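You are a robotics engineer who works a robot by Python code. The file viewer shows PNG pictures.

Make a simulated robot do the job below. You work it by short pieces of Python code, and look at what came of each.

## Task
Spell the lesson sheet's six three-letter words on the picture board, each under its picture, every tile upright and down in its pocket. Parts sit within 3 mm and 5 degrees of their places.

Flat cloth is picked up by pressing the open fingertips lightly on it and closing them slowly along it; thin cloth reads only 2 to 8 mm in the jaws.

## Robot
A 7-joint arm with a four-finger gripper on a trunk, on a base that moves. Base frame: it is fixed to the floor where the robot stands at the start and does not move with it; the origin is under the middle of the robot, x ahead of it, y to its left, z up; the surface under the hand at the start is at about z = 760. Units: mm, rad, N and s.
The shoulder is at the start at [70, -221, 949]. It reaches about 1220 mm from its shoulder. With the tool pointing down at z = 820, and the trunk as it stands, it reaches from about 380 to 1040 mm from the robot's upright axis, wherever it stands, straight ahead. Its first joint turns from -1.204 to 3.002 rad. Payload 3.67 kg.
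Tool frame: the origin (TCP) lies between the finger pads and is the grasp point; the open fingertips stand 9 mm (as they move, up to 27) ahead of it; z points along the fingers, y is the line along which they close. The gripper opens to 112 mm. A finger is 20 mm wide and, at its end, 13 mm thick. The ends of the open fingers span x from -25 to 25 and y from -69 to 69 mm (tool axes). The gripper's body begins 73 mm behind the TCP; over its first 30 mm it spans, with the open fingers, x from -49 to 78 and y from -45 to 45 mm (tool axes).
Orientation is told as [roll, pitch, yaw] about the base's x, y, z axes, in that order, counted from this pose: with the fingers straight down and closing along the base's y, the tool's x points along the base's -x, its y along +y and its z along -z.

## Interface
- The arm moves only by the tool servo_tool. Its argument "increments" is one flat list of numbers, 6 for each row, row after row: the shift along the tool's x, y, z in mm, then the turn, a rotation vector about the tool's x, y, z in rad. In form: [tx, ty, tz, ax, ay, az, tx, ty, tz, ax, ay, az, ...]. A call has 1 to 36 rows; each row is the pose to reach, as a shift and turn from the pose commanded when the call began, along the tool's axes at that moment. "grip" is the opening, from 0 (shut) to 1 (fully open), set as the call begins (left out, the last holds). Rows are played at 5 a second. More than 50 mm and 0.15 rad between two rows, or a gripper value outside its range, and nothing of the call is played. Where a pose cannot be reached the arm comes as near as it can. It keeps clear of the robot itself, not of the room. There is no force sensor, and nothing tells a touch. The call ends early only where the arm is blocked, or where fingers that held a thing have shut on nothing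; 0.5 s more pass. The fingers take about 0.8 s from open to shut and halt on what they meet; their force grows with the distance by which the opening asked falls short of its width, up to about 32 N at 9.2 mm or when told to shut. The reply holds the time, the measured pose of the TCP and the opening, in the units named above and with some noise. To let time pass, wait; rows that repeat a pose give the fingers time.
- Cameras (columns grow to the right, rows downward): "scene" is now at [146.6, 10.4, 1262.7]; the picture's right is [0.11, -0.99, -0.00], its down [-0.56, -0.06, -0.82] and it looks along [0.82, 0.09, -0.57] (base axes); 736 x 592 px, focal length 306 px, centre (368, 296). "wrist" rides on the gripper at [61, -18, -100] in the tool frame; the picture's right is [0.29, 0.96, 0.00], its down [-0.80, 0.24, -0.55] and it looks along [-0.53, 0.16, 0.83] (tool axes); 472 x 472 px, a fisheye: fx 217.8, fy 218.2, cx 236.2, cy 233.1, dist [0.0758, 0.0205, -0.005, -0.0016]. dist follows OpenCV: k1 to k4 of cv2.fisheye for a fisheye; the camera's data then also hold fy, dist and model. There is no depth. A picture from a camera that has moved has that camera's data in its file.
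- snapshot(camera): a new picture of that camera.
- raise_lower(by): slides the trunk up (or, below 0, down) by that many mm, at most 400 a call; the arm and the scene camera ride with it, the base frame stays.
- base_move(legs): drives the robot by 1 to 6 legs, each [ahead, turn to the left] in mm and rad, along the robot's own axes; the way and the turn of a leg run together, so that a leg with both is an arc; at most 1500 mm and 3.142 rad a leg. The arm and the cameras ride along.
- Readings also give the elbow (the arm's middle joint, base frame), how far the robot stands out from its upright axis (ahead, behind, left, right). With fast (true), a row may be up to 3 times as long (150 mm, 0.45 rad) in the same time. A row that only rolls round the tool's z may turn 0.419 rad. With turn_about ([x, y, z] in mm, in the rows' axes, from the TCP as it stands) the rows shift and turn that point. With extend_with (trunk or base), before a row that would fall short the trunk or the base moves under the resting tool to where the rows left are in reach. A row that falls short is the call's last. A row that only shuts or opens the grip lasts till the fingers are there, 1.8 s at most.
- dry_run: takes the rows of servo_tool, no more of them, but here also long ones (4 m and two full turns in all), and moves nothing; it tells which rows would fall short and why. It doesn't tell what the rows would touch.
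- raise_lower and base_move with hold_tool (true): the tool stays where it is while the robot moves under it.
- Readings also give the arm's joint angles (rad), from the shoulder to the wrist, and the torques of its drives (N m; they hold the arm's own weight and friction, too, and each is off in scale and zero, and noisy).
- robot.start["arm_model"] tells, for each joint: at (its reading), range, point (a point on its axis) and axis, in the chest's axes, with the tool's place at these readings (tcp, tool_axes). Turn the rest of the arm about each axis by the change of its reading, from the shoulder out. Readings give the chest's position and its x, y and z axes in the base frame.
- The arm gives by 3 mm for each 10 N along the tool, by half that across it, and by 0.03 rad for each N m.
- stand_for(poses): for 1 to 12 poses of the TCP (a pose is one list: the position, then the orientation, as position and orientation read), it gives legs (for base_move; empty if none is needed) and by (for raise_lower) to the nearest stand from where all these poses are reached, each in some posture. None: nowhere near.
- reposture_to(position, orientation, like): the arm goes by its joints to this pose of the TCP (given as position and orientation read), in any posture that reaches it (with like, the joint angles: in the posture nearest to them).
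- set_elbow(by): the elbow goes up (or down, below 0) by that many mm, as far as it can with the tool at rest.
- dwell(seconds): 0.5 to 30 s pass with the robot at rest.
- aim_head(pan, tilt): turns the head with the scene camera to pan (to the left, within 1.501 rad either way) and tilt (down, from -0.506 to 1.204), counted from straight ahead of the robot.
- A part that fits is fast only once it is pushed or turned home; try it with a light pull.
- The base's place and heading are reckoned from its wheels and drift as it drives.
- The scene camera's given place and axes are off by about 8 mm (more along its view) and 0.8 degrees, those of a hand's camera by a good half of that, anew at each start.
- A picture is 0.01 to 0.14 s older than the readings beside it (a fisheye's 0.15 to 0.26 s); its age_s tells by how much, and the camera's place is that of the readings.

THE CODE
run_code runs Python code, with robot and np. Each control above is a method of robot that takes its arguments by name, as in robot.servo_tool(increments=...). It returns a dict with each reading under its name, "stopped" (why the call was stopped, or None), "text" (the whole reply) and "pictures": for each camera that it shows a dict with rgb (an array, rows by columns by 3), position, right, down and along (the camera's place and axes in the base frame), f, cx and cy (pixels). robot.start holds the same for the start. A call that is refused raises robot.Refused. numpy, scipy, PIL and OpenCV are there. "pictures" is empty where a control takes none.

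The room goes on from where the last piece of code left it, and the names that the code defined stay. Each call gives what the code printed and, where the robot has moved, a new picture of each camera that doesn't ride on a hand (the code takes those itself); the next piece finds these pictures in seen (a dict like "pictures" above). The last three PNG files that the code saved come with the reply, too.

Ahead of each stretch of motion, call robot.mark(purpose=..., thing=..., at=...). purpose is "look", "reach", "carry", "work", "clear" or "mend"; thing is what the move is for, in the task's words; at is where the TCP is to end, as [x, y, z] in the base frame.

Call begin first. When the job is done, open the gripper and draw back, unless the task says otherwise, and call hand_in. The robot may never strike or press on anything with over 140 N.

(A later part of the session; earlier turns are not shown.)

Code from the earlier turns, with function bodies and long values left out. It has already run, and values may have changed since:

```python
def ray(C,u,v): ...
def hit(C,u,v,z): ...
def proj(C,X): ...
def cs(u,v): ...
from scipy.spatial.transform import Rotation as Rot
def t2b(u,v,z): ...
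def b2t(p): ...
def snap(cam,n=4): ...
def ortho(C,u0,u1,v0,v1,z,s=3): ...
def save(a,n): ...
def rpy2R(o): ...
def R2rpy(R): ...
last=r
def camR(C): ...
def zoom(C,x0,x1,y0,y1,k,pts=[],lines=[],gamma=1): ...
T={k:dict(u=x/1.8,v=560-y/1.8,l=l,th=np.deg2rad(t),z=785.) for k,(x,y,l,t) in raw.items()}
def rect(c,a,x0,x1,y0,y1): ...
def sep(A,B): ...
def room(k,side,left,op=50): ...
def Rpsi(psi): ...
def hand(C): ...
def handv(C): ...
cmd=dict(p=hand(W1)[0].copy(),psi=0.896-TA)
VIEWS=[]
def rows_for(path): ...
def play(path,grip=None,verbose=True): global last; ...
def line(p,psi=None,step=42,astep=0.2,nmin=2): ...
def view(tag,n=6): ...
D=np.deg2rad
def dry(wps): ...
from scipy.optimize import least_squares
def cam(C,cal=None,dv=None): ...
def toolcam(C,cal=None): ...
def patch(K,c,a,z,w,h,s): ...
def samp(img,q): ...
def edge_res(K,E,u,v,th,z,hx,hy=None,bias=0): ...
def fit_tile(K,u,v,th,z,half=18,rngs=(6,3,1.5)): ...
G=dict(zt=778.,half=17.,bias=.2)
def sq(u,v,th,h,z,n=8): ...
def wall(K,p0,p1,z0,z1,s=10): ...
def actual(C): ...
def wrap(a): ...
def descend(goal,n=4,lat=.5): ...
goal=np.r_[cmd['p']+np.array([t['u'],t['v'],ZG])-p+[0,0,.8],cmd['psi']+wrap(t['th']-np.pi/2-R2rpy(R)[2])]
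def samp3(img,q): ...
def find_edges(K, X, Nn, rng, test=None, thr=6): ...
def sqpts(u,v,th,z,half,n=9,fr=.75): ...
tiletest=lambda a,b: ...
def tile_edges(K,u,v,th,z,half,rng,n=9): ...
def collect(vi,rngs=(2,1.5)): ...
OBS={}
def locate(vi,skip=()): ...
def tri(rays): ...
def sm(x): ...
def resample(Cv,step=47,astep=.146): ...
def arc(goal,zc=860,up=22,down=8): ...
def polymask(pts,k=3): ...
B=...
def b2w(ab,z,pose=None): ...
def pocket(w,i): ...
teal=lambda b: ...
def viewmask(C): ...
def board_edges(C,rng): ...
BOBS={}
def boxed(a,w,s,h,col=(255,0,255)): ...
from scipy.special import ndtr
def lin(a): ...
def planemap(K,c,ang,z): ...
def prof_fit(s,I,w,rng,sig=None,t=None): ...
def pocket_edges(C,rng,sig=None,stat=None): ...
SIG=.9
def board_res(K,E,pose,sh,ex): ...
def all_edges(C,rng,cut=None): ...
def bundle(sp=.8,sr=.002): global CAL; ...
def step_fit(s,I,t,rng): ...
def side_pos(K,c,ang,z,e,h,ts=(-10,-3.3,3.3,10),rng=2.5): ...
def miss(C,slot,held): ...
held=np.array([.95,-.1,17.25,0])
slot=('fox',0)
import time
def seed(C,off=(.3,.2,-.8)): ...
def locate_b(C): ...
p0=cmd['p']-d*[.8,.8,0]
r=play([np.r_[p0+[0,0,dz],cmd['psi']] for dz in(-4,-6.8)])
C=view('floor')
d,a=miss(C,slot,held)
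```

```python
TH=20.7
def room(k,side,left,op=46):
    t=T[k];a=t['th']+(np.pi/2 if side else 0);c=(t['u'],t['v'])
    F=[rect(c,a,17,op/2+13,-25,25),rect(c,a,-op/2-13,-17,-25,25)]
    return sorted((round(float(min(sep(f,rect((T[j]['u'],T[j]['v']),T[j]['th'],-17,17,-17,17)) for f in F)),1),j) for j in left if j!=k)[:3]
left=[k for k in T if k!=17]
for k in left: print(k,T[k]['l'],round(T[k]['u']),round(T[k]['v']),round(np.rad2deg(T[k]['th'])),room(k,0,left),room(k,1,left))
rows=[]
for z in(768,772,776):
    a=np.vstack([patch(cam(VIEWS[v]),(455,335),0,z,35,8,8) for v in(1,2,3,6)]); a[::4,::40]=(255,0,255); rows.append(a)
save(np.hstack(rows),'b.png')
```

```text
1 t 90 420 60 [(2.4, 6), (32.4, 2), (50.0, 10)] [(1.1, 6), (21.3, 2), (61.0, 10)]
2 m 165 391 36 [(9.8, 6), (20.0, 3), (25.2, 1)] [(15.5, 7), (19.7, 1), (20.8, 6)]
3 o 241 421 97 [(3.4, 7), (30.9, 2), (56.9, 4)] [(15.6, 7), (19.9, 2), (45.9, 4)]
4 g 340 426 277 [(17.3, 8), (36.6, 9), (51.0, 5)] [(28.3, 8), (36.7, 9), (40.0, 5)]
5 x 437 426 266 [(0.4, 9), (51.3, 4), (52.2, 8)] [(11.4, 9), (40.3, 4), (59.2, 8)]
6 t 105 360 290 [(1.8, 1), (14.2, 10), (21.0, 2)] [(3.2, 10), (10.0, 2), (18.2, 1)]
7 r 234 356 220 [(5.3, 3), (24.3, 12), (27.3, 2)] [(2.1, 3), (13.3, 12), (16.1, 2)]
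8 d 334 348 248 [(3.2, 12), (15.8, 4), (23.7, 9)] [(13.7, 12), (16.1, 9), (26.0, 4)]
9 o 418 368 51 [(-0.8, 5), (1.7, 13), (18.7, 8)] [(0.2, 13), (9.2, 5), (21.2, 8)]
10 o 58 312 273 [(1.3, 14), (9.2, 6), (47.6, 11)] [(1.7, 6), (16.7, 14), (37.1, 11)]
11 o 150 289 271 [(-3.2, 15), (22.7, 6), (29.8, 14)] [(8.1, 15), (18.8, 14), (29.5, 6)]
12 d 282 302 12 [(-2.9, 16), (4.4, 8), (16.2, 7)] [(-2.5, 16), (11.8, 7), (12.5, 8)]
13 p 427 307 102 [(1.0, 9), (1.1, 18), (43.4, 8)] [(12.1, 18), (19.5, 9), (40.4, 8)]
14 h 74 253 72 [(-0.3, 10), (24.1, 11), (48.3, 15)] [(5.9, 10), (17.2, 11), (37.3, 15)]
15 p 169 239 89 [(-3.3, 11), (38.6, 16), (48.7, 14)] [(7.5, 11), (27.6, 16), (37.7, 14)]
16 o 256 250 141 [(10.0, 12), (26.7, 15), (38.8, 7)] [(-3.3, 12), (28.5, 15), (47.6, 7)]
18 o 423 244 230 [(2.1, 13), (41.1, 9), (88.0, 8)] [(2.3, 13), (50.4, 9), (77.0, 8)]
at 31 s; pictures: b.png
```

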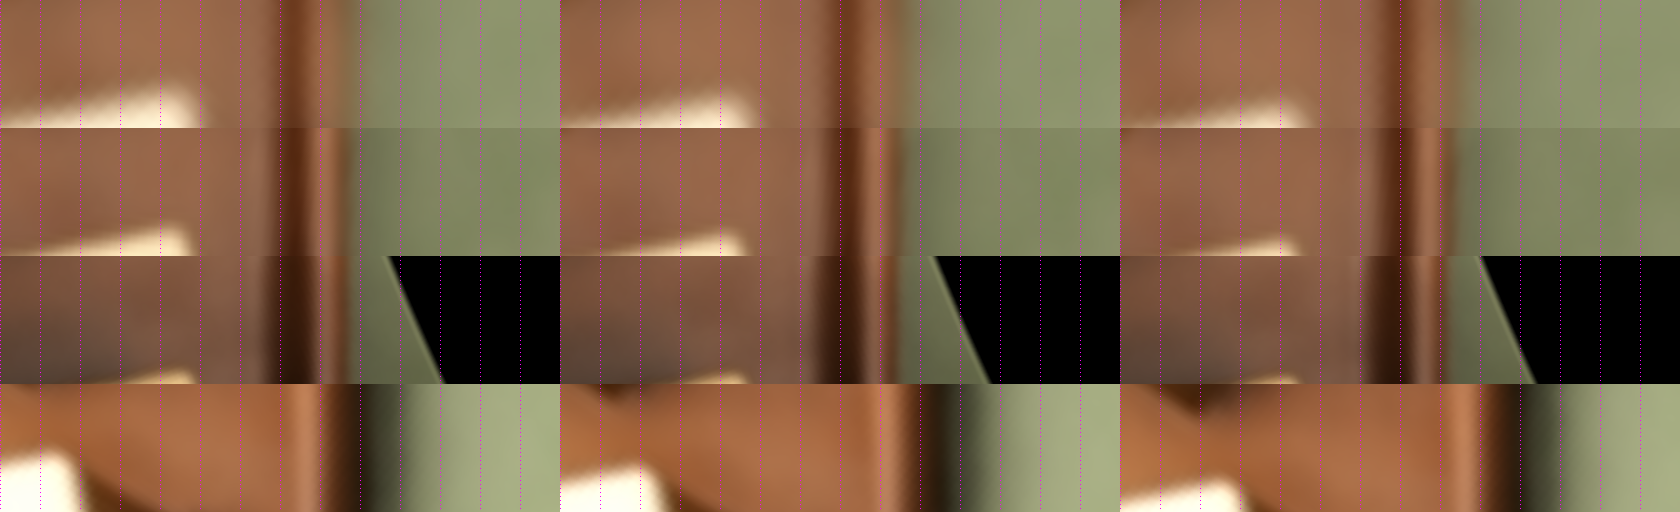

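```python
OPEN=46; ZG=G['zt']+18.0
def here(): return np.r_[cmd['p'],cmd['psi']]
def mark(pu,th,p): robot.mark(purpose=pu,thing=th,at=[float(x) for x in t2b(*p[:3])])
def release(op=OPEN):
    mark('clear','tile '+T[cur]['l'],cmd['p']); play([here()],grip=op/112); T[cur]['at']=slot
def locate(vi,skip=()):
    C=VIEWS[vi]; d0=seed(C); C['dv']=d0.copy()
    for rngs in((4,2,1.5),(1.5,1.5)):
        O={k:E for (v,k),E in collect(vi,rngs).items() if k not in skip}
        def f(dv):
            K=cam(C,None,dv)
            return np.concatenate([edge_res(K,E,T[k]['u'],T[k]['v'],T[k]['th'],G['zt'],G['half'],None,G['bias']*np.clip((E[:,4]-130)/60,0,1))/.5 for k,E in O.items()]+[(dv-d0)/np.r_[[1.]*3,[.002]*3]])
        o=least_squares(f,C['dv'],loss='soft_l1',f_scale=2,x_scale='jac'); C['dv']=o.x
    p,R=actual(C); print(' tray-located',list(O),'rms',(o.fun.std()*.5).round(2),p.round(2),'minus cmd',(p-C['cmd'][:3]).round(2),np.rad2deg(wrap(R2rpy(R)-[0,0,C['cmd'][3]])).round(2))
    for k,E in O.items(): OBS[vi,k]=E
    C['nt']=len(O); return p,R
def reach(k,psi_deg):
    global cur,gpsi,goal
    cur=k; t=T[k]; gpsi=t['th']+np.round((D(psi_deg)-t['th'])/(np.pi/2))*np.pi/2
    mark('reach','tile '+t['l'],(t['u'],t['v'],ZG))
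    play(arc([t['u'],t['v'],ZG+18,gpsi],zc=872,up=20,down=16))
    C=view('over %d'%k); p,R=locate(len(VIEWS)-1); K=cam(C)
    x,E,rms=fit_tile(K,t['u'],t['v'],t['th'],G['zt'],16.9,rngs=(3,1.5))
    tgt=np.array([t['u'],t['v']])
    if x is not None:
        print(' tile seen minus map',(x[:2]-tgt).round(2),np.rad2deg(x[2]-t['th']).round(2),x[3].round(2),len(E))
    goal=np.r_[cmd['p']+np.r_[tgt,ZG-.6]-p,cmd['psi']+wrap(gpsi-R2rpy(R)[2])]
    save(np.hstack([zoom(C,60,420,30,330,2),patch(K,tgt,t['th']-np.pi/2,G['zt'],30,30,10)]),'pick.png')
cur=17
release(); reach(13,102)
```

```text
t 32.0 n 1 cmd [719.6 273.  805.7] -0.7 err [ 0.4 -1.3  0.6] w 46.4 q [1.972, 0.302, -0.201, 1.751, 0.337, -0.213, 0.932] elbow [ 648.  155. 1490.] chest z 1329.6
t 35.7 n 16 cmd [427.1 307.4 819.8] 101.8 err [-2.2  0.5 -0.5] w 46.4 q [1.979, -0.019, 0.091, 1.766, -0.349, -0.225, 0.223] elbow [ 473.  172. 1500.] chest z 1329.5
view 13 over 13 [425.69 307.49 820.52  -0.14  -0.15 101.68]
 tray-located [6, 9, 12, 13, 16, 18] rms 0.25 [425.3  307.28 820.69] minus cmd [-1.81 -0.1   0.92] [-0.19 -0.03 -0.07]
 tile seen minus map [ 0.17 -0.12] 0.04 16.85 28
at 36 s; pictures: scene, pick.png
```

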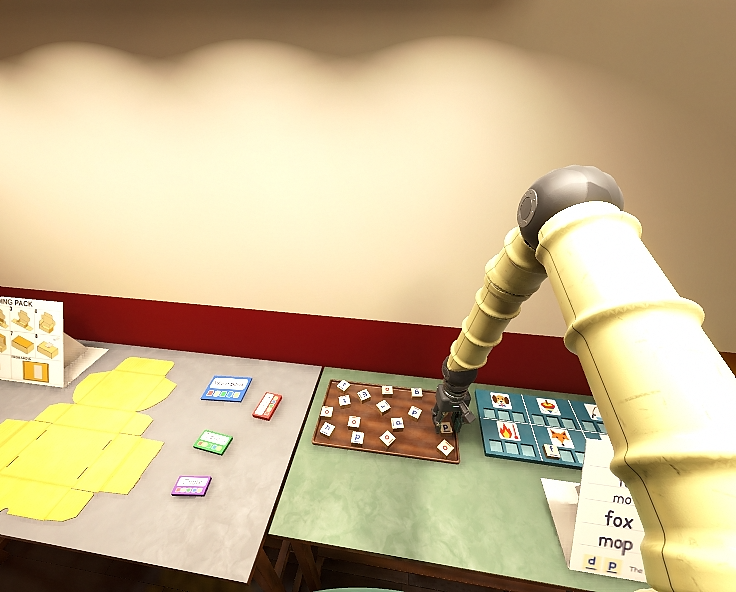

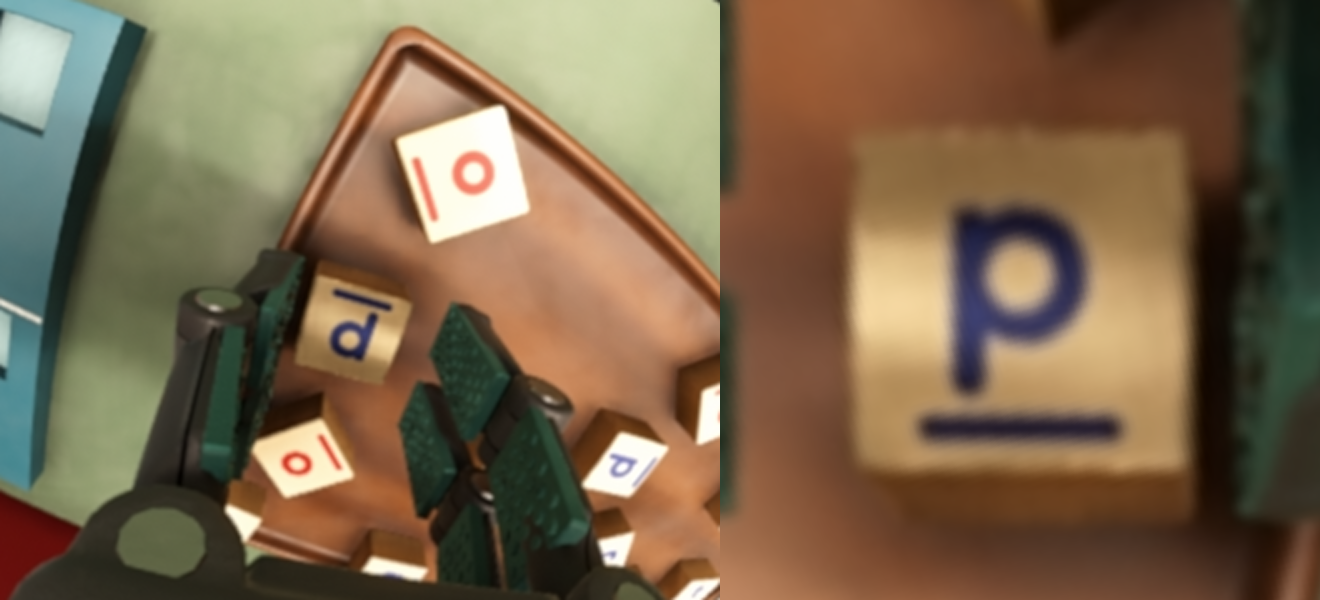

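```python
def inhand(Cs,zp,sz=.4):
    x,z=0.,zp
    for it in range(2):
        M=[]
        for C in Cs:
            Kt=toolcam(C); rg=3.5 if it==0 else 1.5
            M.append([side_pos(Kt,(0,0),0,z,0,x+16.9,rng=rg),side_pos(Kt,(0,0),0,z,2,16.65-x,rng=rg),side_pos(Kt,(x,0),0,z,1,16.46,rng=1.5),side_pos(Kt,(0,0),0,z+20,0,x+16.73,rng=rg)])
        M=np.concatenate(M,1); m=np.nanmedian(M,1); c=Kt['position']
        def f(q):
            k=(z-c[2])/(q[1]-c[2]); k2=(z+20-c[2])/(q[1]+20-c[2])
            pr=np.array([c[0]+(q[0]+16.9-c[0])*k,-(c[0]+(q[0]-16.65-c[0])*k),c[1]+(16.46-c[1])*k,c[0]+(q[0]+16.73-c[0])*k2])
            return np.r_[np.nan_to_num(pr-m)/[.25,.25,.15,.15],(q[1]-zp)/sz]
        o=least_squares(f,[x,z],loss='soft_l1'); x,z=o.x
    print(' in hand x,z',o.x.round(2),'prior z',round(zp,2),'res',o.fun.round(1)); return np.array([x,-.1,z,0])
def grasp():
    global held,zprior
    play(descend(goal,n=3,lat=.4)); play([here()],grip=26/112); T[cur]['at']='hand'
    C=view('grip %d'%cur); p,R=locate(len(VIEWS)-1)
    assert 32.5<last['width']<35,last['width']
    zprior=p[2]-G['zt']; held=inhand([C],zprior,.4 if C['nt']>1 else 1.)
FF=np.array([-1.,-.2,.6])
def carry(sl,h=4.):
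    global slot,d,a,held
    slot=sl; t=T[cur]; assert sl[0][sl[1]]==t['l'] and all(x.get('at')!=sl for x in T.values())
    q=np.round((gpsi-t['th'])/(np.pi/2)+1)%4; psi=q*np.pi/2+B['pose'][2]+D(.1)
    p=pocket(*sl)+[0,0,h]-Rpsi(psi)@[held[0],held[1],held[2]+TH]
    mark('carry','tile '+t['l'],p-[0,0,h+8.2])
    play(arc(np.r_[p-FF,psi],zc=875,up=24,down=22))
    C=view('rim %d'%cur); locate_b(C); held=inhand([VIEWS[-2],C],zprior,.5); d,a=miss(C,slot,held); save(zoom(C,0,472,0,340,2),'place.png')
grasp(); carry(('top',2))
```

```text
t 36.5 n 3 cmd [428.9 307.5 800.3] 101.9 err [-0.6 -1.1  0. ] w 46.4 q [1.943, -0.021, 0.082, 1.744, -0.349, -0.209, 0.222] elbow [ 472.  178. 1486.] chest z 1330.1
t 37.2 n 1 cmd [428.9 307.5 800.3] 101.9 err [-0.  -0.4  1.7] w 34.0 q [1.944, -0.021, 0.082, 1.744, -0.349, -0.211, 0.22] elbow [ 472.  177. 1487.] chest z 1330.1
view 14 grip 13 [429.11 306.84 800.55  -0.14  -0.09 101.58]
 tray-located [6, 9, 12, 16, 18] rms 0.24 [429.2  306.84 800.55] minus cmd [ 0.29 -0.64  0.29] [-0.2  -0.15 -0.23]
 in hand x,z [-0.88 17.08] prior z 16.78 res [0.1 1.8 0.2 0.5 0.8]
t 40.8 n 12 cmd [806.4 378.3 819.4] 89.5 err [0.1 1.2 0.2] w 34.0 q [1.918, 0.553, 0.016, 1.4, -0.412, -0.504, -0.117] elbow [ 759.  118. 1446.] chest z 1329.5
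view 15 rim 13 [806.7  379.15 819.62   0.06  -0.19  89.54]
 board-located n [ 49  38 141  78] rms 0.16 minus cmd [-2.67  0.59  0.51] [-0.04 -0.21  0.12] dv [-2.95 -0.22  0.28]
 in hand x,z [-0.81 16.99] prior z 16.78 res [0.2 0.7 0.  0.2 0.4]
 tile bottom minus pocket rim [-1.64  0.86  4.  ] turn deg 0.22
at 41 s; pictures: scene, place.png
```

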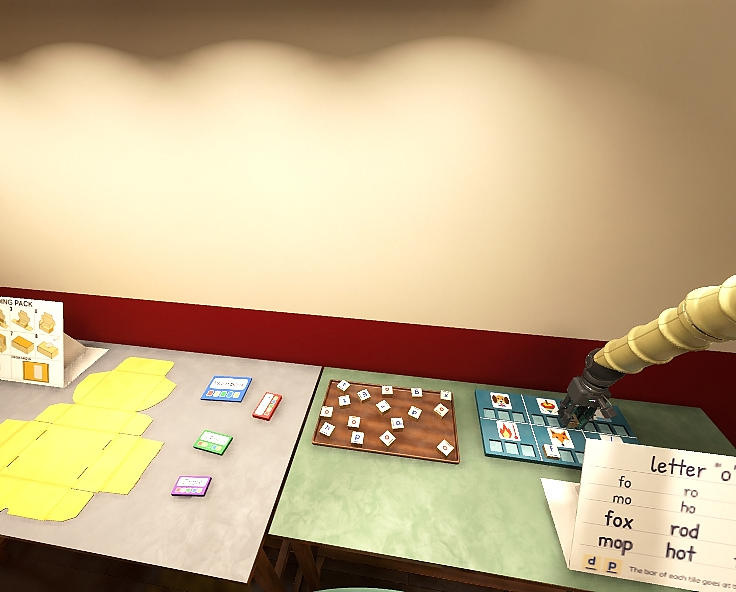

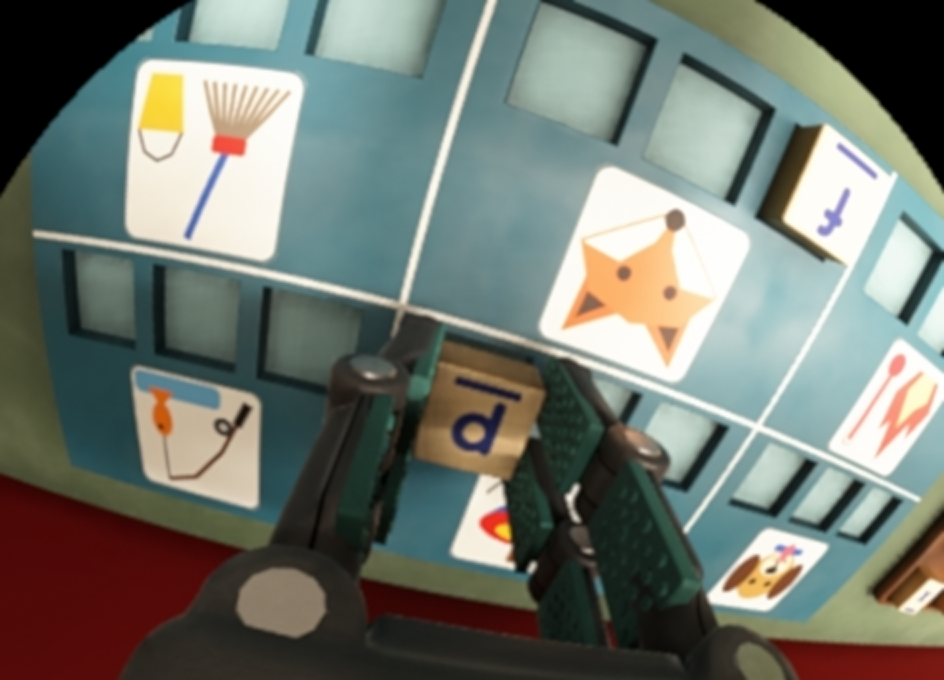

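```python
from scipy.sparse import lil_matrix
def refine():
    vs=sorted({v for v,k in OBS}|set(BOBS)); ks=sorted({k for v,k in OBS}); N=22
    x0=np.r_[G['zt'],G['half'],G['bias'],B['pose'],B['sh'],B['ex'],np.ravel([VIEWS[v].get('dv',np.zeros(6)) for v in vs]),np.ravel([[T[k]['u'],T[k]['v'],T[k]['th']] for k in ks])]
    TE={v:(np.vstack([E for (w,k),E in OBS.items() if w==v]),np.concatenate([[ks.index(k)]*len(E) for (w,k),E in OBS.items() if w==v])) for v in {v for v,k in OBS}}
    pr=np.array([np.r_[(b2t(VIEWS[v]['read']['position'])-VIEWS[v]['hp'])*.35+(VIEWS[v]['cmd'][:3]-VIEWS[v]['hp'])*.3,0,0,0] for v in vs])
    def f(x):
        dv=x[N:N+6*len(vs)].reshape(-1,6); tp=x[N+6*len(vs):].reshape(-1,3)
        Ks={v:cam(VIEWS[v],None,dv[i]) for i,v in enumerate(vs)}
        R=[edge_res(Ks[v],E,*tp[ix].T,x[0],x[1],None,x[2]*np.clip((E[:,4]-130)/60,0,1))/.5 for v,(E,ix) in TE.items()]
        R+=[board_res(Ks[v],E,x[3:7],x[7:16],x[16:22])/np.where(E[:,4]<2,.25,.4) for v,E in BOBS.items()]
        return np.concatenate(R+[x[[16,17,18,19,21]]/[.1,.1,.4,.5,.5],[x[20]+8.3],((dv-pr)/np.r_[[1.]*3,[.002]*3]).ravel()])
    o=least_squares(f,x0,loss='soft_l1',f_scale=1.5,x_scale='jac',max_nfev=6); x=o.x
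    G.update(zt=x[0],half=x[1],bias=x[2]); B.update(pose=x[3:7].copy(),sh=x[7:16].copy(),ex=x[16:22].copy())
    dv=x[N:N+6*len(vs)].reshape(-1,6); tp=x[N+6*len(vs):].reshape(-1,3)
    for i,v in enumerate(vs): VIEWS[v]['dv']=dv[i]
    for i,k in enumerate(ks): T[k]['u'],T[k]['v'],T[k]['th']=tp[i]
    print(x[:3],B)
t0=time.time(); refine(); C=VIEWS[-1]; locate_b(C); refine(); locate_b(C); print(time.time()-t0)
for v in(11,12): miss(VIEWS[v],('fox',0),[.95,-.1,17.25,0])
d,a=miss(C,slot,held)
```

```text
[783.7823  16.7894   0.3711] {'pose': array([570.2424, 274.244 ,  -0.0111, 777.5141]), 'sh': array([ 43.8309, 147.865 , 107.8851,  17.5813,  52.8564,  28.9576,   0.1853,  85.7526,   0.0768]), 'ex': array([ 0.0292, -0.05  ,  0.4624,  0.6596, -8.3   ,  0.4422])}
 board-located n [ 49  38 141  78] rms 0.16 minus cmd [-1.18  0.8   0.46] [-0.04 -0.22  0.1 ] dv [-1.46 -0.01  0.24]
[783.7814  16.7894   0.3711] {'pose': array([570.2413, 274.2454,  -0.0111, 777.5118]), 'sh': array([ 43.8314, 147.8669, 107.8846,  17.582 ,  52.8549,  28.9575,   0.1864,  85.7539,   0.077 ]), 'ex': array([ 0.0273, -0.0511,  0.4625,  0.662 , -8.3   ,  0.4424])}
 board-located n [ 49  38 141  78] rms 0.16 minus cmd [-1.18  0.8   0.46] [-0.04 -0.22  0.1 ] dv [-1.46 -0.01  0.24]
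16.84548282623291
 tile bottom minus pocket rim [-0.7  0.5 -2.2] turn deg -0.11
 tile bottom minus pocket rim [-0.39 -0.47 -7.57] turn deg -0.09
 tile bottom minus pocket rim [-1.58  0.59  4.66] turn deg 0.22
at 41 s; pictures: none, as the robot has not moved
```

```python
def look(tag):
    global d,a
    C=view(tag+' %d'%cur,4); locate_b(C); d,a=miss(C,slot,held); save(zoom(C,0,472,0,340,2),'place.png')
    assert C['q'][0]>40 and C['q'][1]<.21,'poor fit'
    return C
def insert():
    global d,a
    if np.abs(d[:2]).max()>1.0 and d[2]>2.5:
        play([np.r_[cmd['p']-d+[0,0,2.],cmd['psi']-a]]); look('near')
    p0=cmd['p']-d*[1,1,0]; h=d[2]; ps=cmd['psi']-a
    play([np.r_[p0+[0,0,dz],ps] for dz in(-.4*h,-h+.2,-h-2.2)]); print(' torque',last['joint torques'][:4]); look('mouth')
    if d[2]>-1.2: print('NOT IN'); return False
    return floor()
def floor():
    p0=cmd['p']-d*[.7,.7,0]; h=d[2]+8.2
    play([np.r_[p0+[0,0,dz],cmd['psi']] for dz in(-.65*h,-h)]); print(' torque',last['joint torques'][:4]); C=look('floor')
    h2=inhand([C],held[2],2.)
    return d[2]<-7 and abs(h2[0]-held[0])<1.5
print(insert())
```

```text
t 41.4 n 1 cmd [808.  377.8 816.7] 89.3 err [-0.2  1.4  0.5] w 34.0 q [1.913, 0.553, 0.017, 1.398, -0.407, -0.501, -0.112] elbow [ 761.  119. 1447.] chest z 1329.5
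view 16 near 13 [807.58 378.14 817.97   0.11  -0.04  89.1 ]
 board-located n [ 48  39 139  74] rms 0.15 minus cmd [-1.39 -0.2   0.91] [ 0.03 -0.2  -0.18] dv [-0.97 -0.58 -0.33]
 tile bottom minus pocket rim [-0.25 -1.01  2.45] turn deg -0.28
t 42.5 n 3 cmd [808.2 378.8 812.1] 89.5 err [-1.4  0.3 -0.3] w 34.0 q [1.901, 0.557, 0.024, 1.388, -0.408, -0.504, -0.122] elbow [ 762.  122. 1436.] chest z 1329.5
 torque [46.59, -9.01, 4.27, -12.34]
view 17 mouth 13 [808.96 379.93 811.75   0.06  -0.12  89.54]
 board-located n [ 46  34 130  73] rms 0.16 minus cmd [-0.52 -0.29 -0.1 ] [ 0.09 -0.14  0.01] dv [-1.24 -1.46  0.24]
 tile bottom minus pocket rim [ 0.82 -0.13 -3.21] turn deg 0.19
t 43.7 n 2 cmd [807.7 378.9 807.1] 89.5 err [0.1 0.3 1.4] w 34.0 q [1.892, 0.555, 0.028, 1.381, -0.407, -0.503, -0.122] elbow [ 759.  121. 1435.] chest z 1329.5
 torque [44.49, -7.34, 4.5, -12.83]
view 18 floor 13 [806.69 379.59 807.49  -0.01  -0.09  89.63]
 board-located n [ 45  35 125  73] rms 0.16 minus cmd [-0.95  0.07  0.9 ] [-0.   -0.16  0.01] dv [ 0.03 -0.66  0.51]
 tile bottom minus pocket rim [-0.13  0.34 -7.2 ] turn deg 0.19
code35:9: RuntimeWarning: All-NaN slice encountered
  M=np.concatenate(M,1); m=np.nanmedian(M,1); c=Kt['position']
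 in hand x,z [-0.73 16.87] prior z 16.99 res [ 0.2  0.2 -0.1  0.  -0.1]
True
at 44 s; pictures: scene, place.png
```

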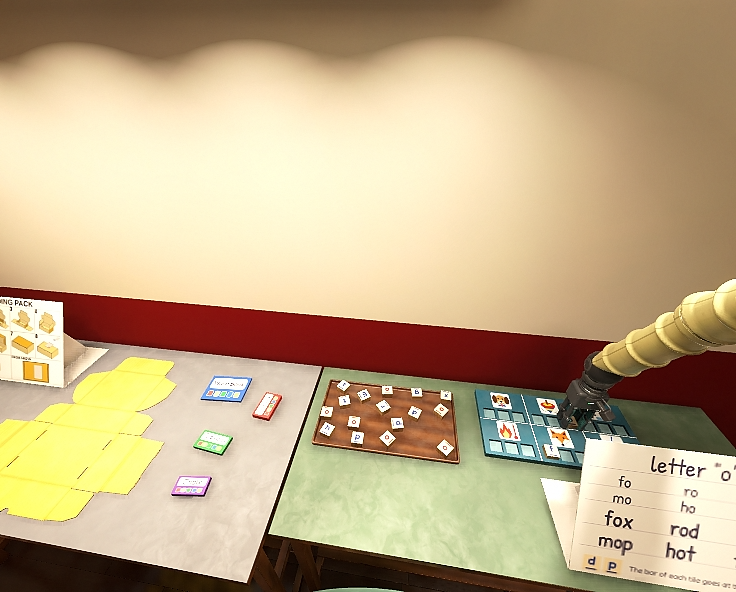

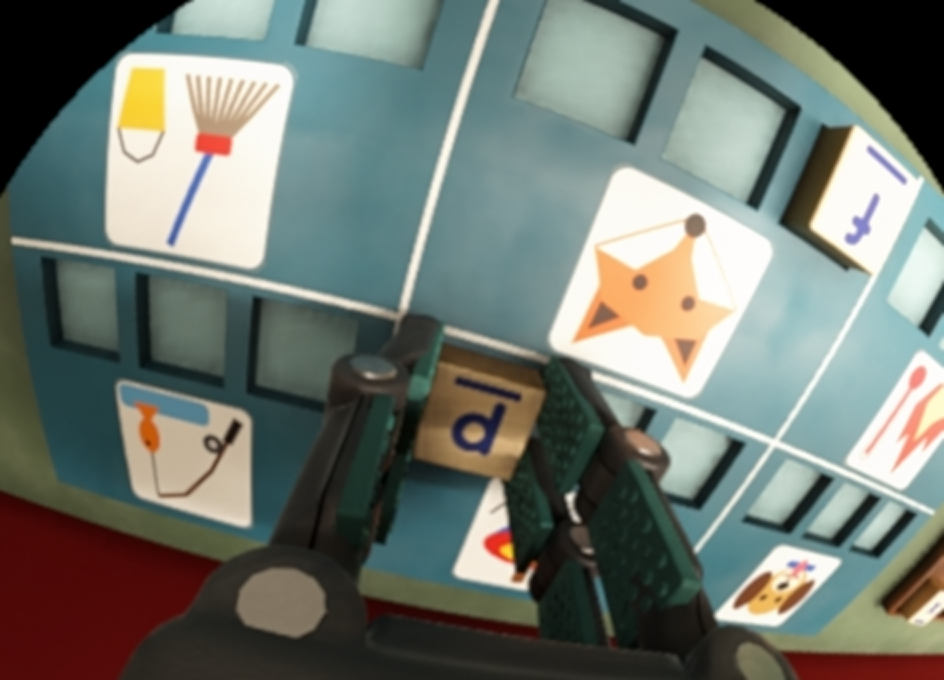

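```python
import warnings; warnings.filterwarnings('ignore')
FF=np.array([-.9,-.2,.6])
def insert(g=.65):
    global d,a
    if np.abs(d[:2]).max()>1.5 and d[2]>2.5:
        play([np.r_[cmd['p']-d*[.8,.8,1]+[0,0,2.],cmd['psi']-.5*a]]); look('near')
    p0=cmd['p']-d*[g,g,0]; h=d[2]; ps=cmd['psi']-.5*a
    play([np.r_[p0+[0,0,dz],ps] for dz in(-.45*h,-h,-h-2.2)]); print(' torque',last['joint torques'][:4]); look('mouth')
    if d[2]>-1.2: print('NOT IN'); return False
    return floor()
release(); reach(9,51); grasp(); carry(('rod',1))
```

```text
t 44.3 n 1 cmd [807.7 378.9 807.1] 89.5 err [-0.8  1.3  1.3] w 46.3 q [1.89, 0.557, 0.03, 1.379, -0.407, -0.504, -0.124] elbow [ 761.  120. 1435.] chest z 1329.5
t 47.9 n 12 cmd [417.7 367.9 819.8] 51.4 err [2.6 0.3 0.5] w 46.3 q [1.941, -0.091, 0.017, 1.602, 0.061, -0.34, 0.737] elbow [ 437.  175. 1485.] chest z 1328.4
view 19 over 9 [420.01 368.59 819.28   0.12   0.34  51.62]
 tray-located [3, 8, 9] rms 0.15 [418.17 367.84 819.8 ] minus cmd [ 0.42 -0.06  0.03] [-0.01  0.14  0.04]
 tile seen minus map [-0.12 -0.  ] 0.04 16.95 28
t 48.7 n 3 cmd [417.3 367.9 801.1] 51.4 err [1.9 1.1 1.5] w 46.3 q [1.909, -0.093, 0.016, 1.58, 0.063, -0.332, 0.737] elbow [ 439.  179. 1466.] chest z 1328.4
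t 49.6 n 1 cmd [417.3 367.9 801.1] 51.4 err [1.9 0.8 1.4] w 34.1 q [1.909, -0.101, 0.009, 1.58, 0.066, -0.332, 0.747] elbow [ 431.  179. 1468.] chest z 1328.4
view 20 grip 9 [418.48 368.31 802.    -0.21   0.03  51.17]
 tray-located [8] rms 0.16 [418.49 368.47 802.41] minus cmd [1.17 0.53 1.27] [-0.13 -0.02 -0.18]
 in hand x,z [-1.02 18.91] prior z 18.63 res [-2.   1.2 -0.5  8.3  0.3]
t 53.5 n 14 cmd [911.8 377.5 820.5] 89.5 err [-1.9 -0.3  1.9] w 34.1 q [1.883, 0.688, 0.047, 1.248, -0.428, -0.614, -0.253] elbow [ 818.   90. 1416.] chest z 1328.8
view 21 rim 9 [910.38 377.76 822.77   0.03   0.13  89.52]
 board-located n [35 23 95 80] rms 0.16 minus cmd [-2.62 -1.13  2.18] [ 0.02 -0.07 -0.03] dv [-1.22 -1.36 -0.07]
 in hand x,z [-0.9  18.66] prior z 18.63 res [-1.9  1.  -0.5  3.   0.1]
 tile bottom minus pocket rim [-1.73 -1.01  5.83] turn deg 0.07
at 54 s; pictures: scene, pick.png, place.png
```

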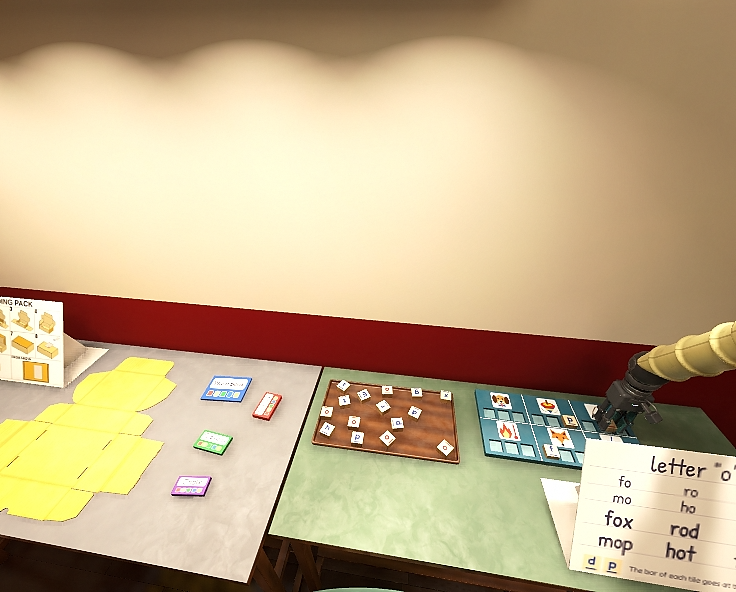

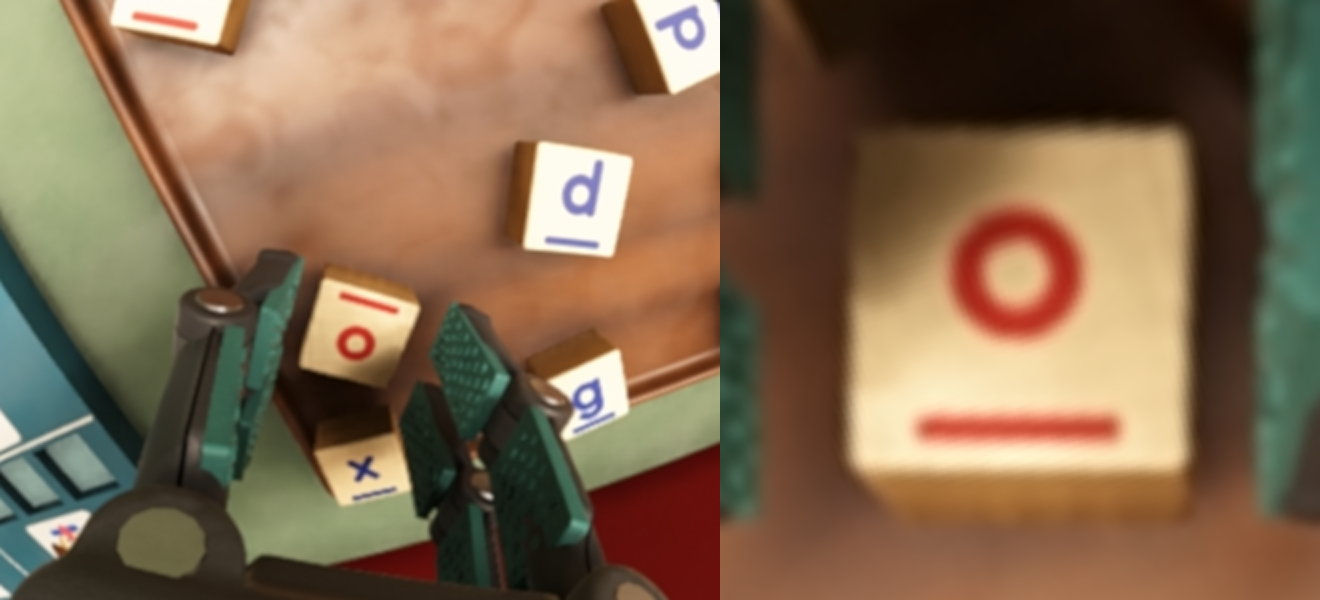

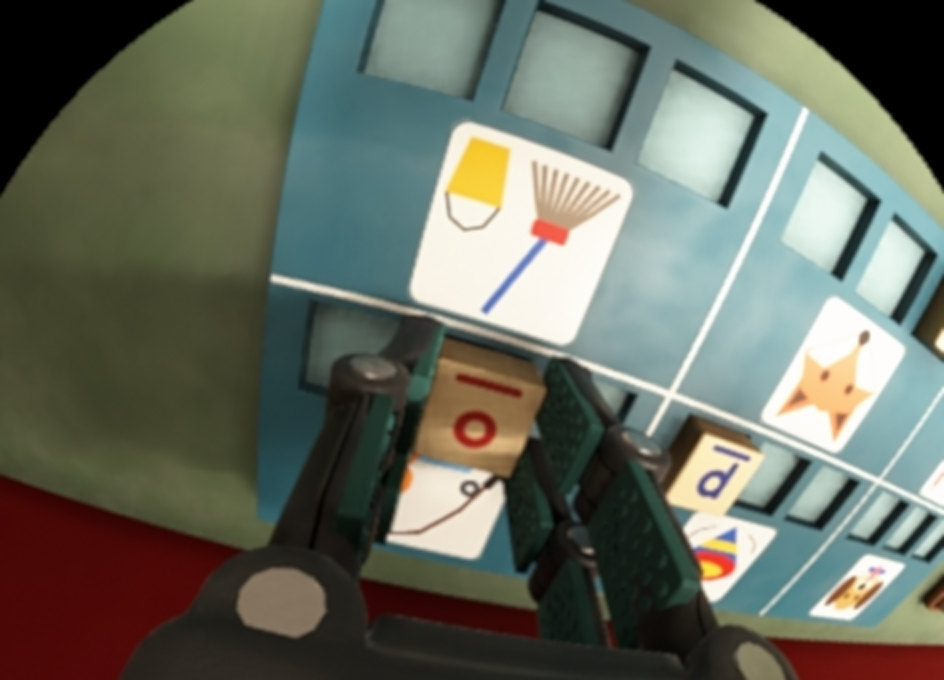

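```python
def bar(K,c,ang,z):
    # ang: direction from tile centre away from its bar. Gives the bar's centre (along ang, across), half length, half width
    a,b,sa,sb=planemap(K,c,ang,z); L=lin(K['rgb'])[...,1]; x=np.array([-12.8,0,10,1.1])
    for wd in(3.,2.5):
        m=(a-x[0]>-min(wd,2.5))&(a-x[0]<wd)&(np.abs(b-x[1])<13); A_,B_,I=a[m],b[m],L[m]; s1,s2=sa[m].mean()/SIG,sb[m].mean()/SIG
        def f(x):
            w=(ndtr((A_-x[0]+x[3])*s1)-ndtr((A_-x[0]-x[3])*s1))*(ndtr((B_-x[1]+x[2])*s2)-ndtr((B_-x[1]-x[2])*s2)); t=B_/13
            M=np.c_[1+0*t,t,t*t,t**3,(A_+12.8)/3]*(1-.93*w)[:,None]; return (M@np.linalg.lstsq(M,I,rcond=None)[0]-I)/I.mean()
        x=least_squares(f,x).x
    return x
for v,k in((3,13),(3,17),(4,17),(13,13),(19,9),(13,18)):
    t=T[k];K=cam(VIEWS[v]); o=[np.nanmedian(side_pos(K,(t['u'],t['v']),t['th'],G['zt'],e,16.9,rng=1.5)) for e in range(4)]
    dd=np.array([t['u'],t['v'],G['zt']])-K['position']; e_=np.array([np.cos(t['th']),np.sin(t['th'])])
    print(v,k,'slope',np.round([dd[:2]@e_/-dd[2],(dd[1]*e_[0]-dd[0]*e_[1])/-dd[2]],2),'edges',np.round(o,2),'centre',np.round([(o[0]-o[2])/2,(o[1]-o[3])/2],2),'bar',bar(K,(t['u'],t['v']),t['th'],G['zt']).round(2))
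for v,ang,z,x in((5,np.pi/2,17.25,.9),(7,np.pi/2,17.25,.9),(14,np.pi,17,-.8),(15,np.pi,17,-.8),(20,np.pi,18.66,-.9),(21,np.pi,18.66,-.9)):
    Kt=toolcam(VIEWS[v]); print(v,'edges',np.round([np.nanmedian(side_pos(Kt,(x,0),0,z,e,16.7,rng=1.5)) for e in range(4)],2),'bottom',np.nanmedian(side_pos(Kt,(x,0),0,z+20,0,16.7)).round(2),'bar',bar(Kt,(x,0),ang,z).round(2))
save(np.hstack([boxed(patch(toolcam(VIEWS[v]),(x,0),0,z,26,26,10),26,10,16.8) for v,z,x in((7,17.25,.95),(15,17,-.8),(21,18.66,-.9))]),'b.png')
```

```text
3 13 slope [-0.06 -0.14] edges [16.6  16.79 16.78 16.67] centre [-0.09  0.06] bar [-13.24  -0.3   10.19   1.43]
3 17 slope [ 0.2  -0.37] edges [16.05 16.61 16.94 16.78] centre [-0.44 -0.08] bar [-13.22  -0.32  10.15   1.26]
4 17 slope [ 0.16 -0.48] edges [16.54 16.5  16.71 16.73] centre [-0.08 -0.12] bar [-13.33  -0.59  10.15   1.28]
13 13 slope [0.44 0.13] edges [16.95 16.61 16.88 16.47] centre [0.03 0.07] bar [-12.82  -0.03  10.26   1.5 ]
19 9 slope [0.44 0.15] edges [16.54 16.54 16.94 16.39] centre [-0.2   0.07] bar [-12.84   0.16  10.23   1.42]
13 18 slope [ 0.21 -0.15] edges [16.88 16.62 16.76 16.96] centre [ 0.06 -0.17] bar [-13.12  -0.32   9.98   1.1 ]
5 edges [16.42 16.43 16.94 16.42] bottom 17.0 bar [-13.11   0.69  10.16   1.28]
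7 edges [16.96 16.46 16.63 16.67] bottom 16.77 bar [-13.19   0.65  10.31   1.52]
14 edges [16.8  16.41 16.23 16.01] bottom 16.58 bar [-12.64   0.19  10.2    1.52]
15 edges [16.85 16.47 16.54 16.2 ] bottom 16.73 bar [-12.65   0.16  10.2    1.52]
20 edges [17.36 16.46 16.31 16.25] bottom 15.22 bar [-13.24  -0.06  10.21   1.46]
21 edges [17.43 16.62 16.86 16.09] bottom 17.02 bar [-13.26  -0.01  10.22   1.54]
at 54 s; pictures: b.png
```

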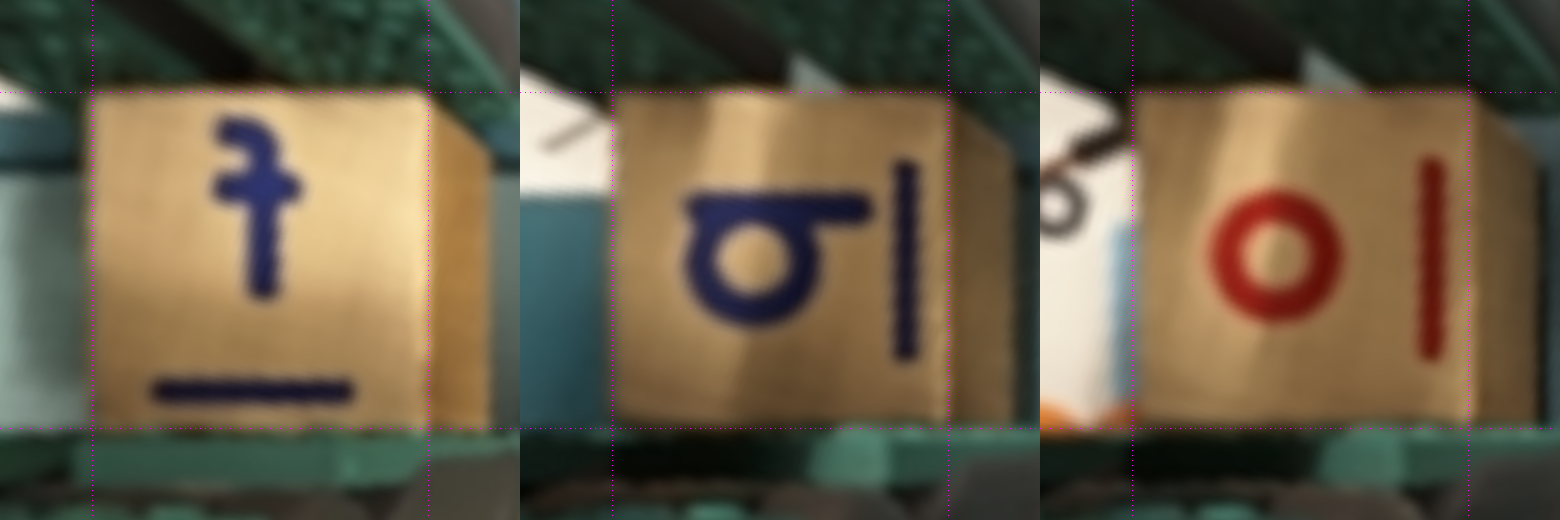

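```python
def inhand(Cs,zp,sz=.4):
    C=Cs[-1]; Kt=toolcam(C); t=T[cur]; rel=np.round((t['th']-gpsi)/(np.pi/2))*np.pi/2; ang=np.pi-rel
    # coarse place of the bar, then the fine fit
    e=np.array([np.cos(ang),np.sin(ang)]); n=np.array([-e[1],e[0]]); g=Kt['rgb'][...,1]; best=None
    for x in np.arange(-4,4.1,.25):
        P_=lambda al,ts: samp(g,proj(Kt,np.array([np.r_[np.array([x,0])+e*al+n*t_,zp-1] for t_ in ts]))).mean()
        ts=np.linspace(-9.5,9.5,20); sc=P_(-13.27,ts)-.4*P_(-15.6,ts)-.4*P_(-10.9,ts)-.2*P_(-13.27,[-11.5,11.5])
        if best is None or sc<best[0]: best=(sc,x)
    x=best[1]; b=bar(Kt,(x,0),ang,zp-1); c=np.array([x,0])+e*(b[0]+13.27)+n*b[1]
    ye=np.nanmedian(side_pos(Kt,(c[0],0),0,zp,1,16.46,rng=1.5)); bo=np.nanmedian(side_pos(Kt,(c[0],0),0,zp+20,0,16.9,rng=1.5))
    print(' in hand x,y',c.round(2),'z',round(zp,2),'bar half',b[2:].round(2),'y edge',round(ye,2),'bottom edge',round(bo,2))
    assert abs(b[2]-10.2)<.6 and abs(c[1])<1,'bar not as expected'
    return np.array([c[0],.5*c[1]-.07,zp,0])
held=inhand([VIEWS[-1]],zprior); d,a=miss(VIEWS[-1],slot,held)
print(insert())
```

```text
in hand x,y [-0.5  -0.17] z 18.63 bar half [10.13  1.52] y edge 16.7 bottom edge 16.62
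 tile bottom minus pocket rim [-1.67 -1.4   5.86] turn deg 0.07
t 54.2 n 1 cmd [913.1 378.7 816.7] 89.4 err [-0.5 -0.5  1.9] w 34.1 q [1.871, 0.689, 0.054, 1.236, -0.426, -0.616, -0.258] elbow [ 817.   87. 1411.] chest z 1329.6
view 22 near 9 [913.51 377.35 819.14   0.16   0.01  89.58]
 board-located n [33 25 89 78] rms 0.17 minus cmd [-1.01 -1.53  1.18] [0.   0.   0.05] dv [-1.4  -0.22 -1.3 ]
 tile bottom minus pocket rim [ 1.28 -0.73  1.01] turn deg 0.11
t 55.1 n 3 cmd [912.3 379.1 813.5] 89.4 err [-1.2  0.7  3. ] w 34.1 q [1.862, 0.686, 0.058, 1.229, -0.422, -0.616, -0.257] elbow [ 817.   90. 1412.] chest z 1328.9
 torque [41.63, -9.15, 5.84, -12.49]
view 23 mouth 9 [911.85 379.77 816.41  -0.06   0.07  89.48]
 board-located n [34 27 92 78] rms 0.18 minus cmd [-1.27 -0.36  2.02] [-0.01 -0.02  0.06] dv [-0.84 -1.01 -0.93]
 tile bottom minus pocket rim [ 0.2   0.93 -1.36] turn deg 0.07
t 55.7 n 2 cmd [912.1 378.5 806.6] 89.4 err [-1.4  0.7  3. ] w 34.1 q [1.848, 0.688, 0.065, 1.218, -0.421, -0.616, -0.262] elbow [ 815.   92. 1406.] chest z 1328.9
 torque [37.95, -9.05, 6.24, -9.87]
view 24 floor 9 [911.76 379.08 808.69   0.16   0.25  89.51]
 board-located n [31 26 88 77] rms 0.17 minus cmd [-0.76 -0.75  2.76] [-0.01  0.03  0.1 ] dv [-0.38 -1.35  0.69]
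 tile bottom minus pocket rim [ 0.56 -0.14 -7.46] turn deg 0.11
 in hand x,y [-0.51 -0.16] z 18.63 bar half [10.13  1.52] y edge 16.66 bottom edge nan
True
at 56 s; pictures: scene, place.png
```

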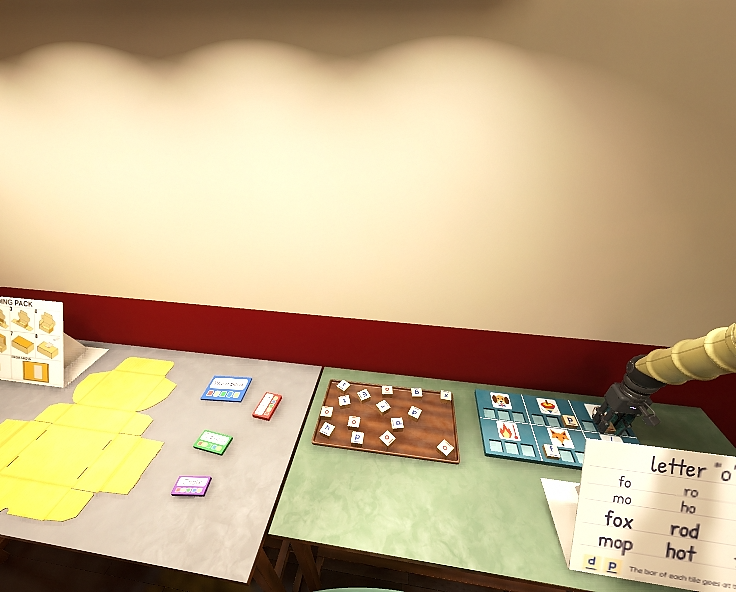

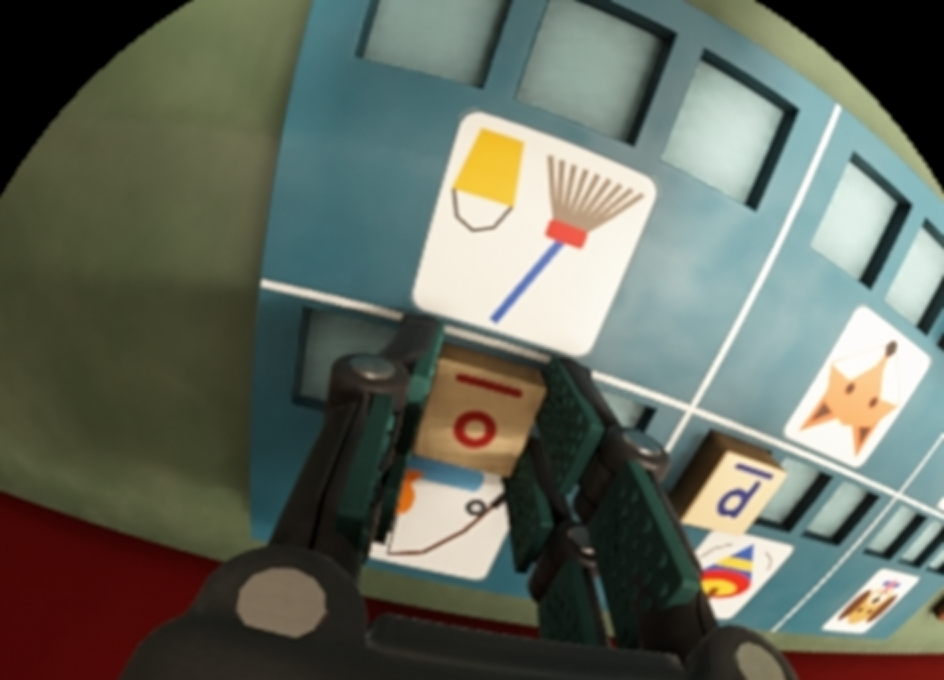

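```python
K6=cam(VIEWS[6]); print([hit(K6,x/3,y/3,761).round() for x,y in((447,452),(195,945),(325,603),(198,885))])
def resample(Cv,step=47,astep=.146):
    d=np.diff(Cv,axis=0); m=np.maximum(np.linalg.norm(d[:,:3],axis=1)/step,np.abs(d[:,3])/astep); S=np.r_[0,np.cumsum(m)]
    for n in range(2,60):
        w=np.minimum(np.minimum(1,.42*np.arange(1,n+1)),np.interp(np.arange(n,0,-1),[1,2,3,4,5],[.12,.3,.55,.8,1]))
        if w.sum()>=S[-1]: break
    s=np.cumsum(w)/w.sum()*S[-1]
    return [np.array([np.interp(x,S,Cv[:,j]) for j in range(4)]) for x in s]
def arc(goal,zc=860,up=22,down=8):
    a=here(); g=np.array(goal,float)
    a1=a+[0,0,up,0]; g1=g+[0,0,down,0]; c1=a.copy(); c2=g.copy(); c1[2]=c2[2]=(zc-(a1[2]+g1[2])/8)/.75
    for c in(c1,c2):
        if c[0]>640 and c[1]<300: c[1]+=70   # bow away from the lesson sheet
    s=np.linspace(0,1,300)[:,None]; Bz=(1-s)**3*a1+3*s*(1-s)**2*c1+3*s*s*(1-s)*c2+s**3*g1
    return resample(np.vstack([a,Bz,g]))
def floor():
    p0=cmd['p']-d*[.6,.6,0]; h=d[2]+7.6
    play([np.r_[p0+[0,0,dz],cmd['psi']] for dz in(-.65*h,-h)]); print(' torque',last['joint torques'][:4]); C=look('floor')
    h2=inhand([C],held[2],2.)
    return d[2]<-6 and abs(h2[0]-held[0])<.5
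release(); reach(15,89); grasp()
```

```text
[array([678., 207., 761.]), array([1099.,  208.,  761.]), array([761., 197., 761.]), array([1014.,  195.,  761.])]
t 56.5 n 1 cmd [912.1 378.5 806.6] 89.4 err [-1.   0.9 -0.2] w 46.3 q [1.845, 0.686, 0.063, 1.22, -0.417, -0.611, -0.255] elbow [ 814.   92. 1402.] chest z 1328.7
t 62.6 n 21 cmd [168.5 239.  819.8] 89.4 err [ 0.7 -0.9  2.5] w 46.3 q [1.922, -0.182, 0.459, 1.717, -1.045, -0.429, 1.386] elbow [ 377.  163. 1474.] chest z 1328.4
view 25 over 15 [170.51 239.48 822.87  -0.11   0.09  88.94]
 tray-located [4, 11, 12, 16] rms 0.23 [168.24 240.28 822.22] minus cmd [-0.26  1.3   2.45] [ 0.02 -0.12 -0.42]
t 63.6 n 3 cmd [168.8 237.7 798.7] 89.8 err [0.1 0.3 2.1] w 45.9 q [1.883, -0.194, 0.443, 1.693, -1.07, -0.415, 1.396] elbow [ 367.  171. 1455.] chest z 1329.3
t 64.4 n 1 cmd [168.8 237.7 798.7] 89.8 err [ 0.3 -0.2  2.6] w 34.3 q [1.883, -0.19, 0.447, 1.693, -1.066, -0.421, 1.391] elbow [ 370.  170. 1454.] chest z 1329.4
view 26 grip 15 [169.42 236.74 800.58  -0.15   0.45  89.49]
 tray-located [12, 16] rms 0.15 [169.5  237.32 799.77] minus cmd [ 0.75 -0.35  1.04] [-0.19  0.03 -0.2 ]
 in hand x,y [-1.7 -0.3] z 15.99 bar half [9.98 1.42] y edge 16.07 bottom edge 16.66
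at 64 s; pictures: scene, pick.png
```

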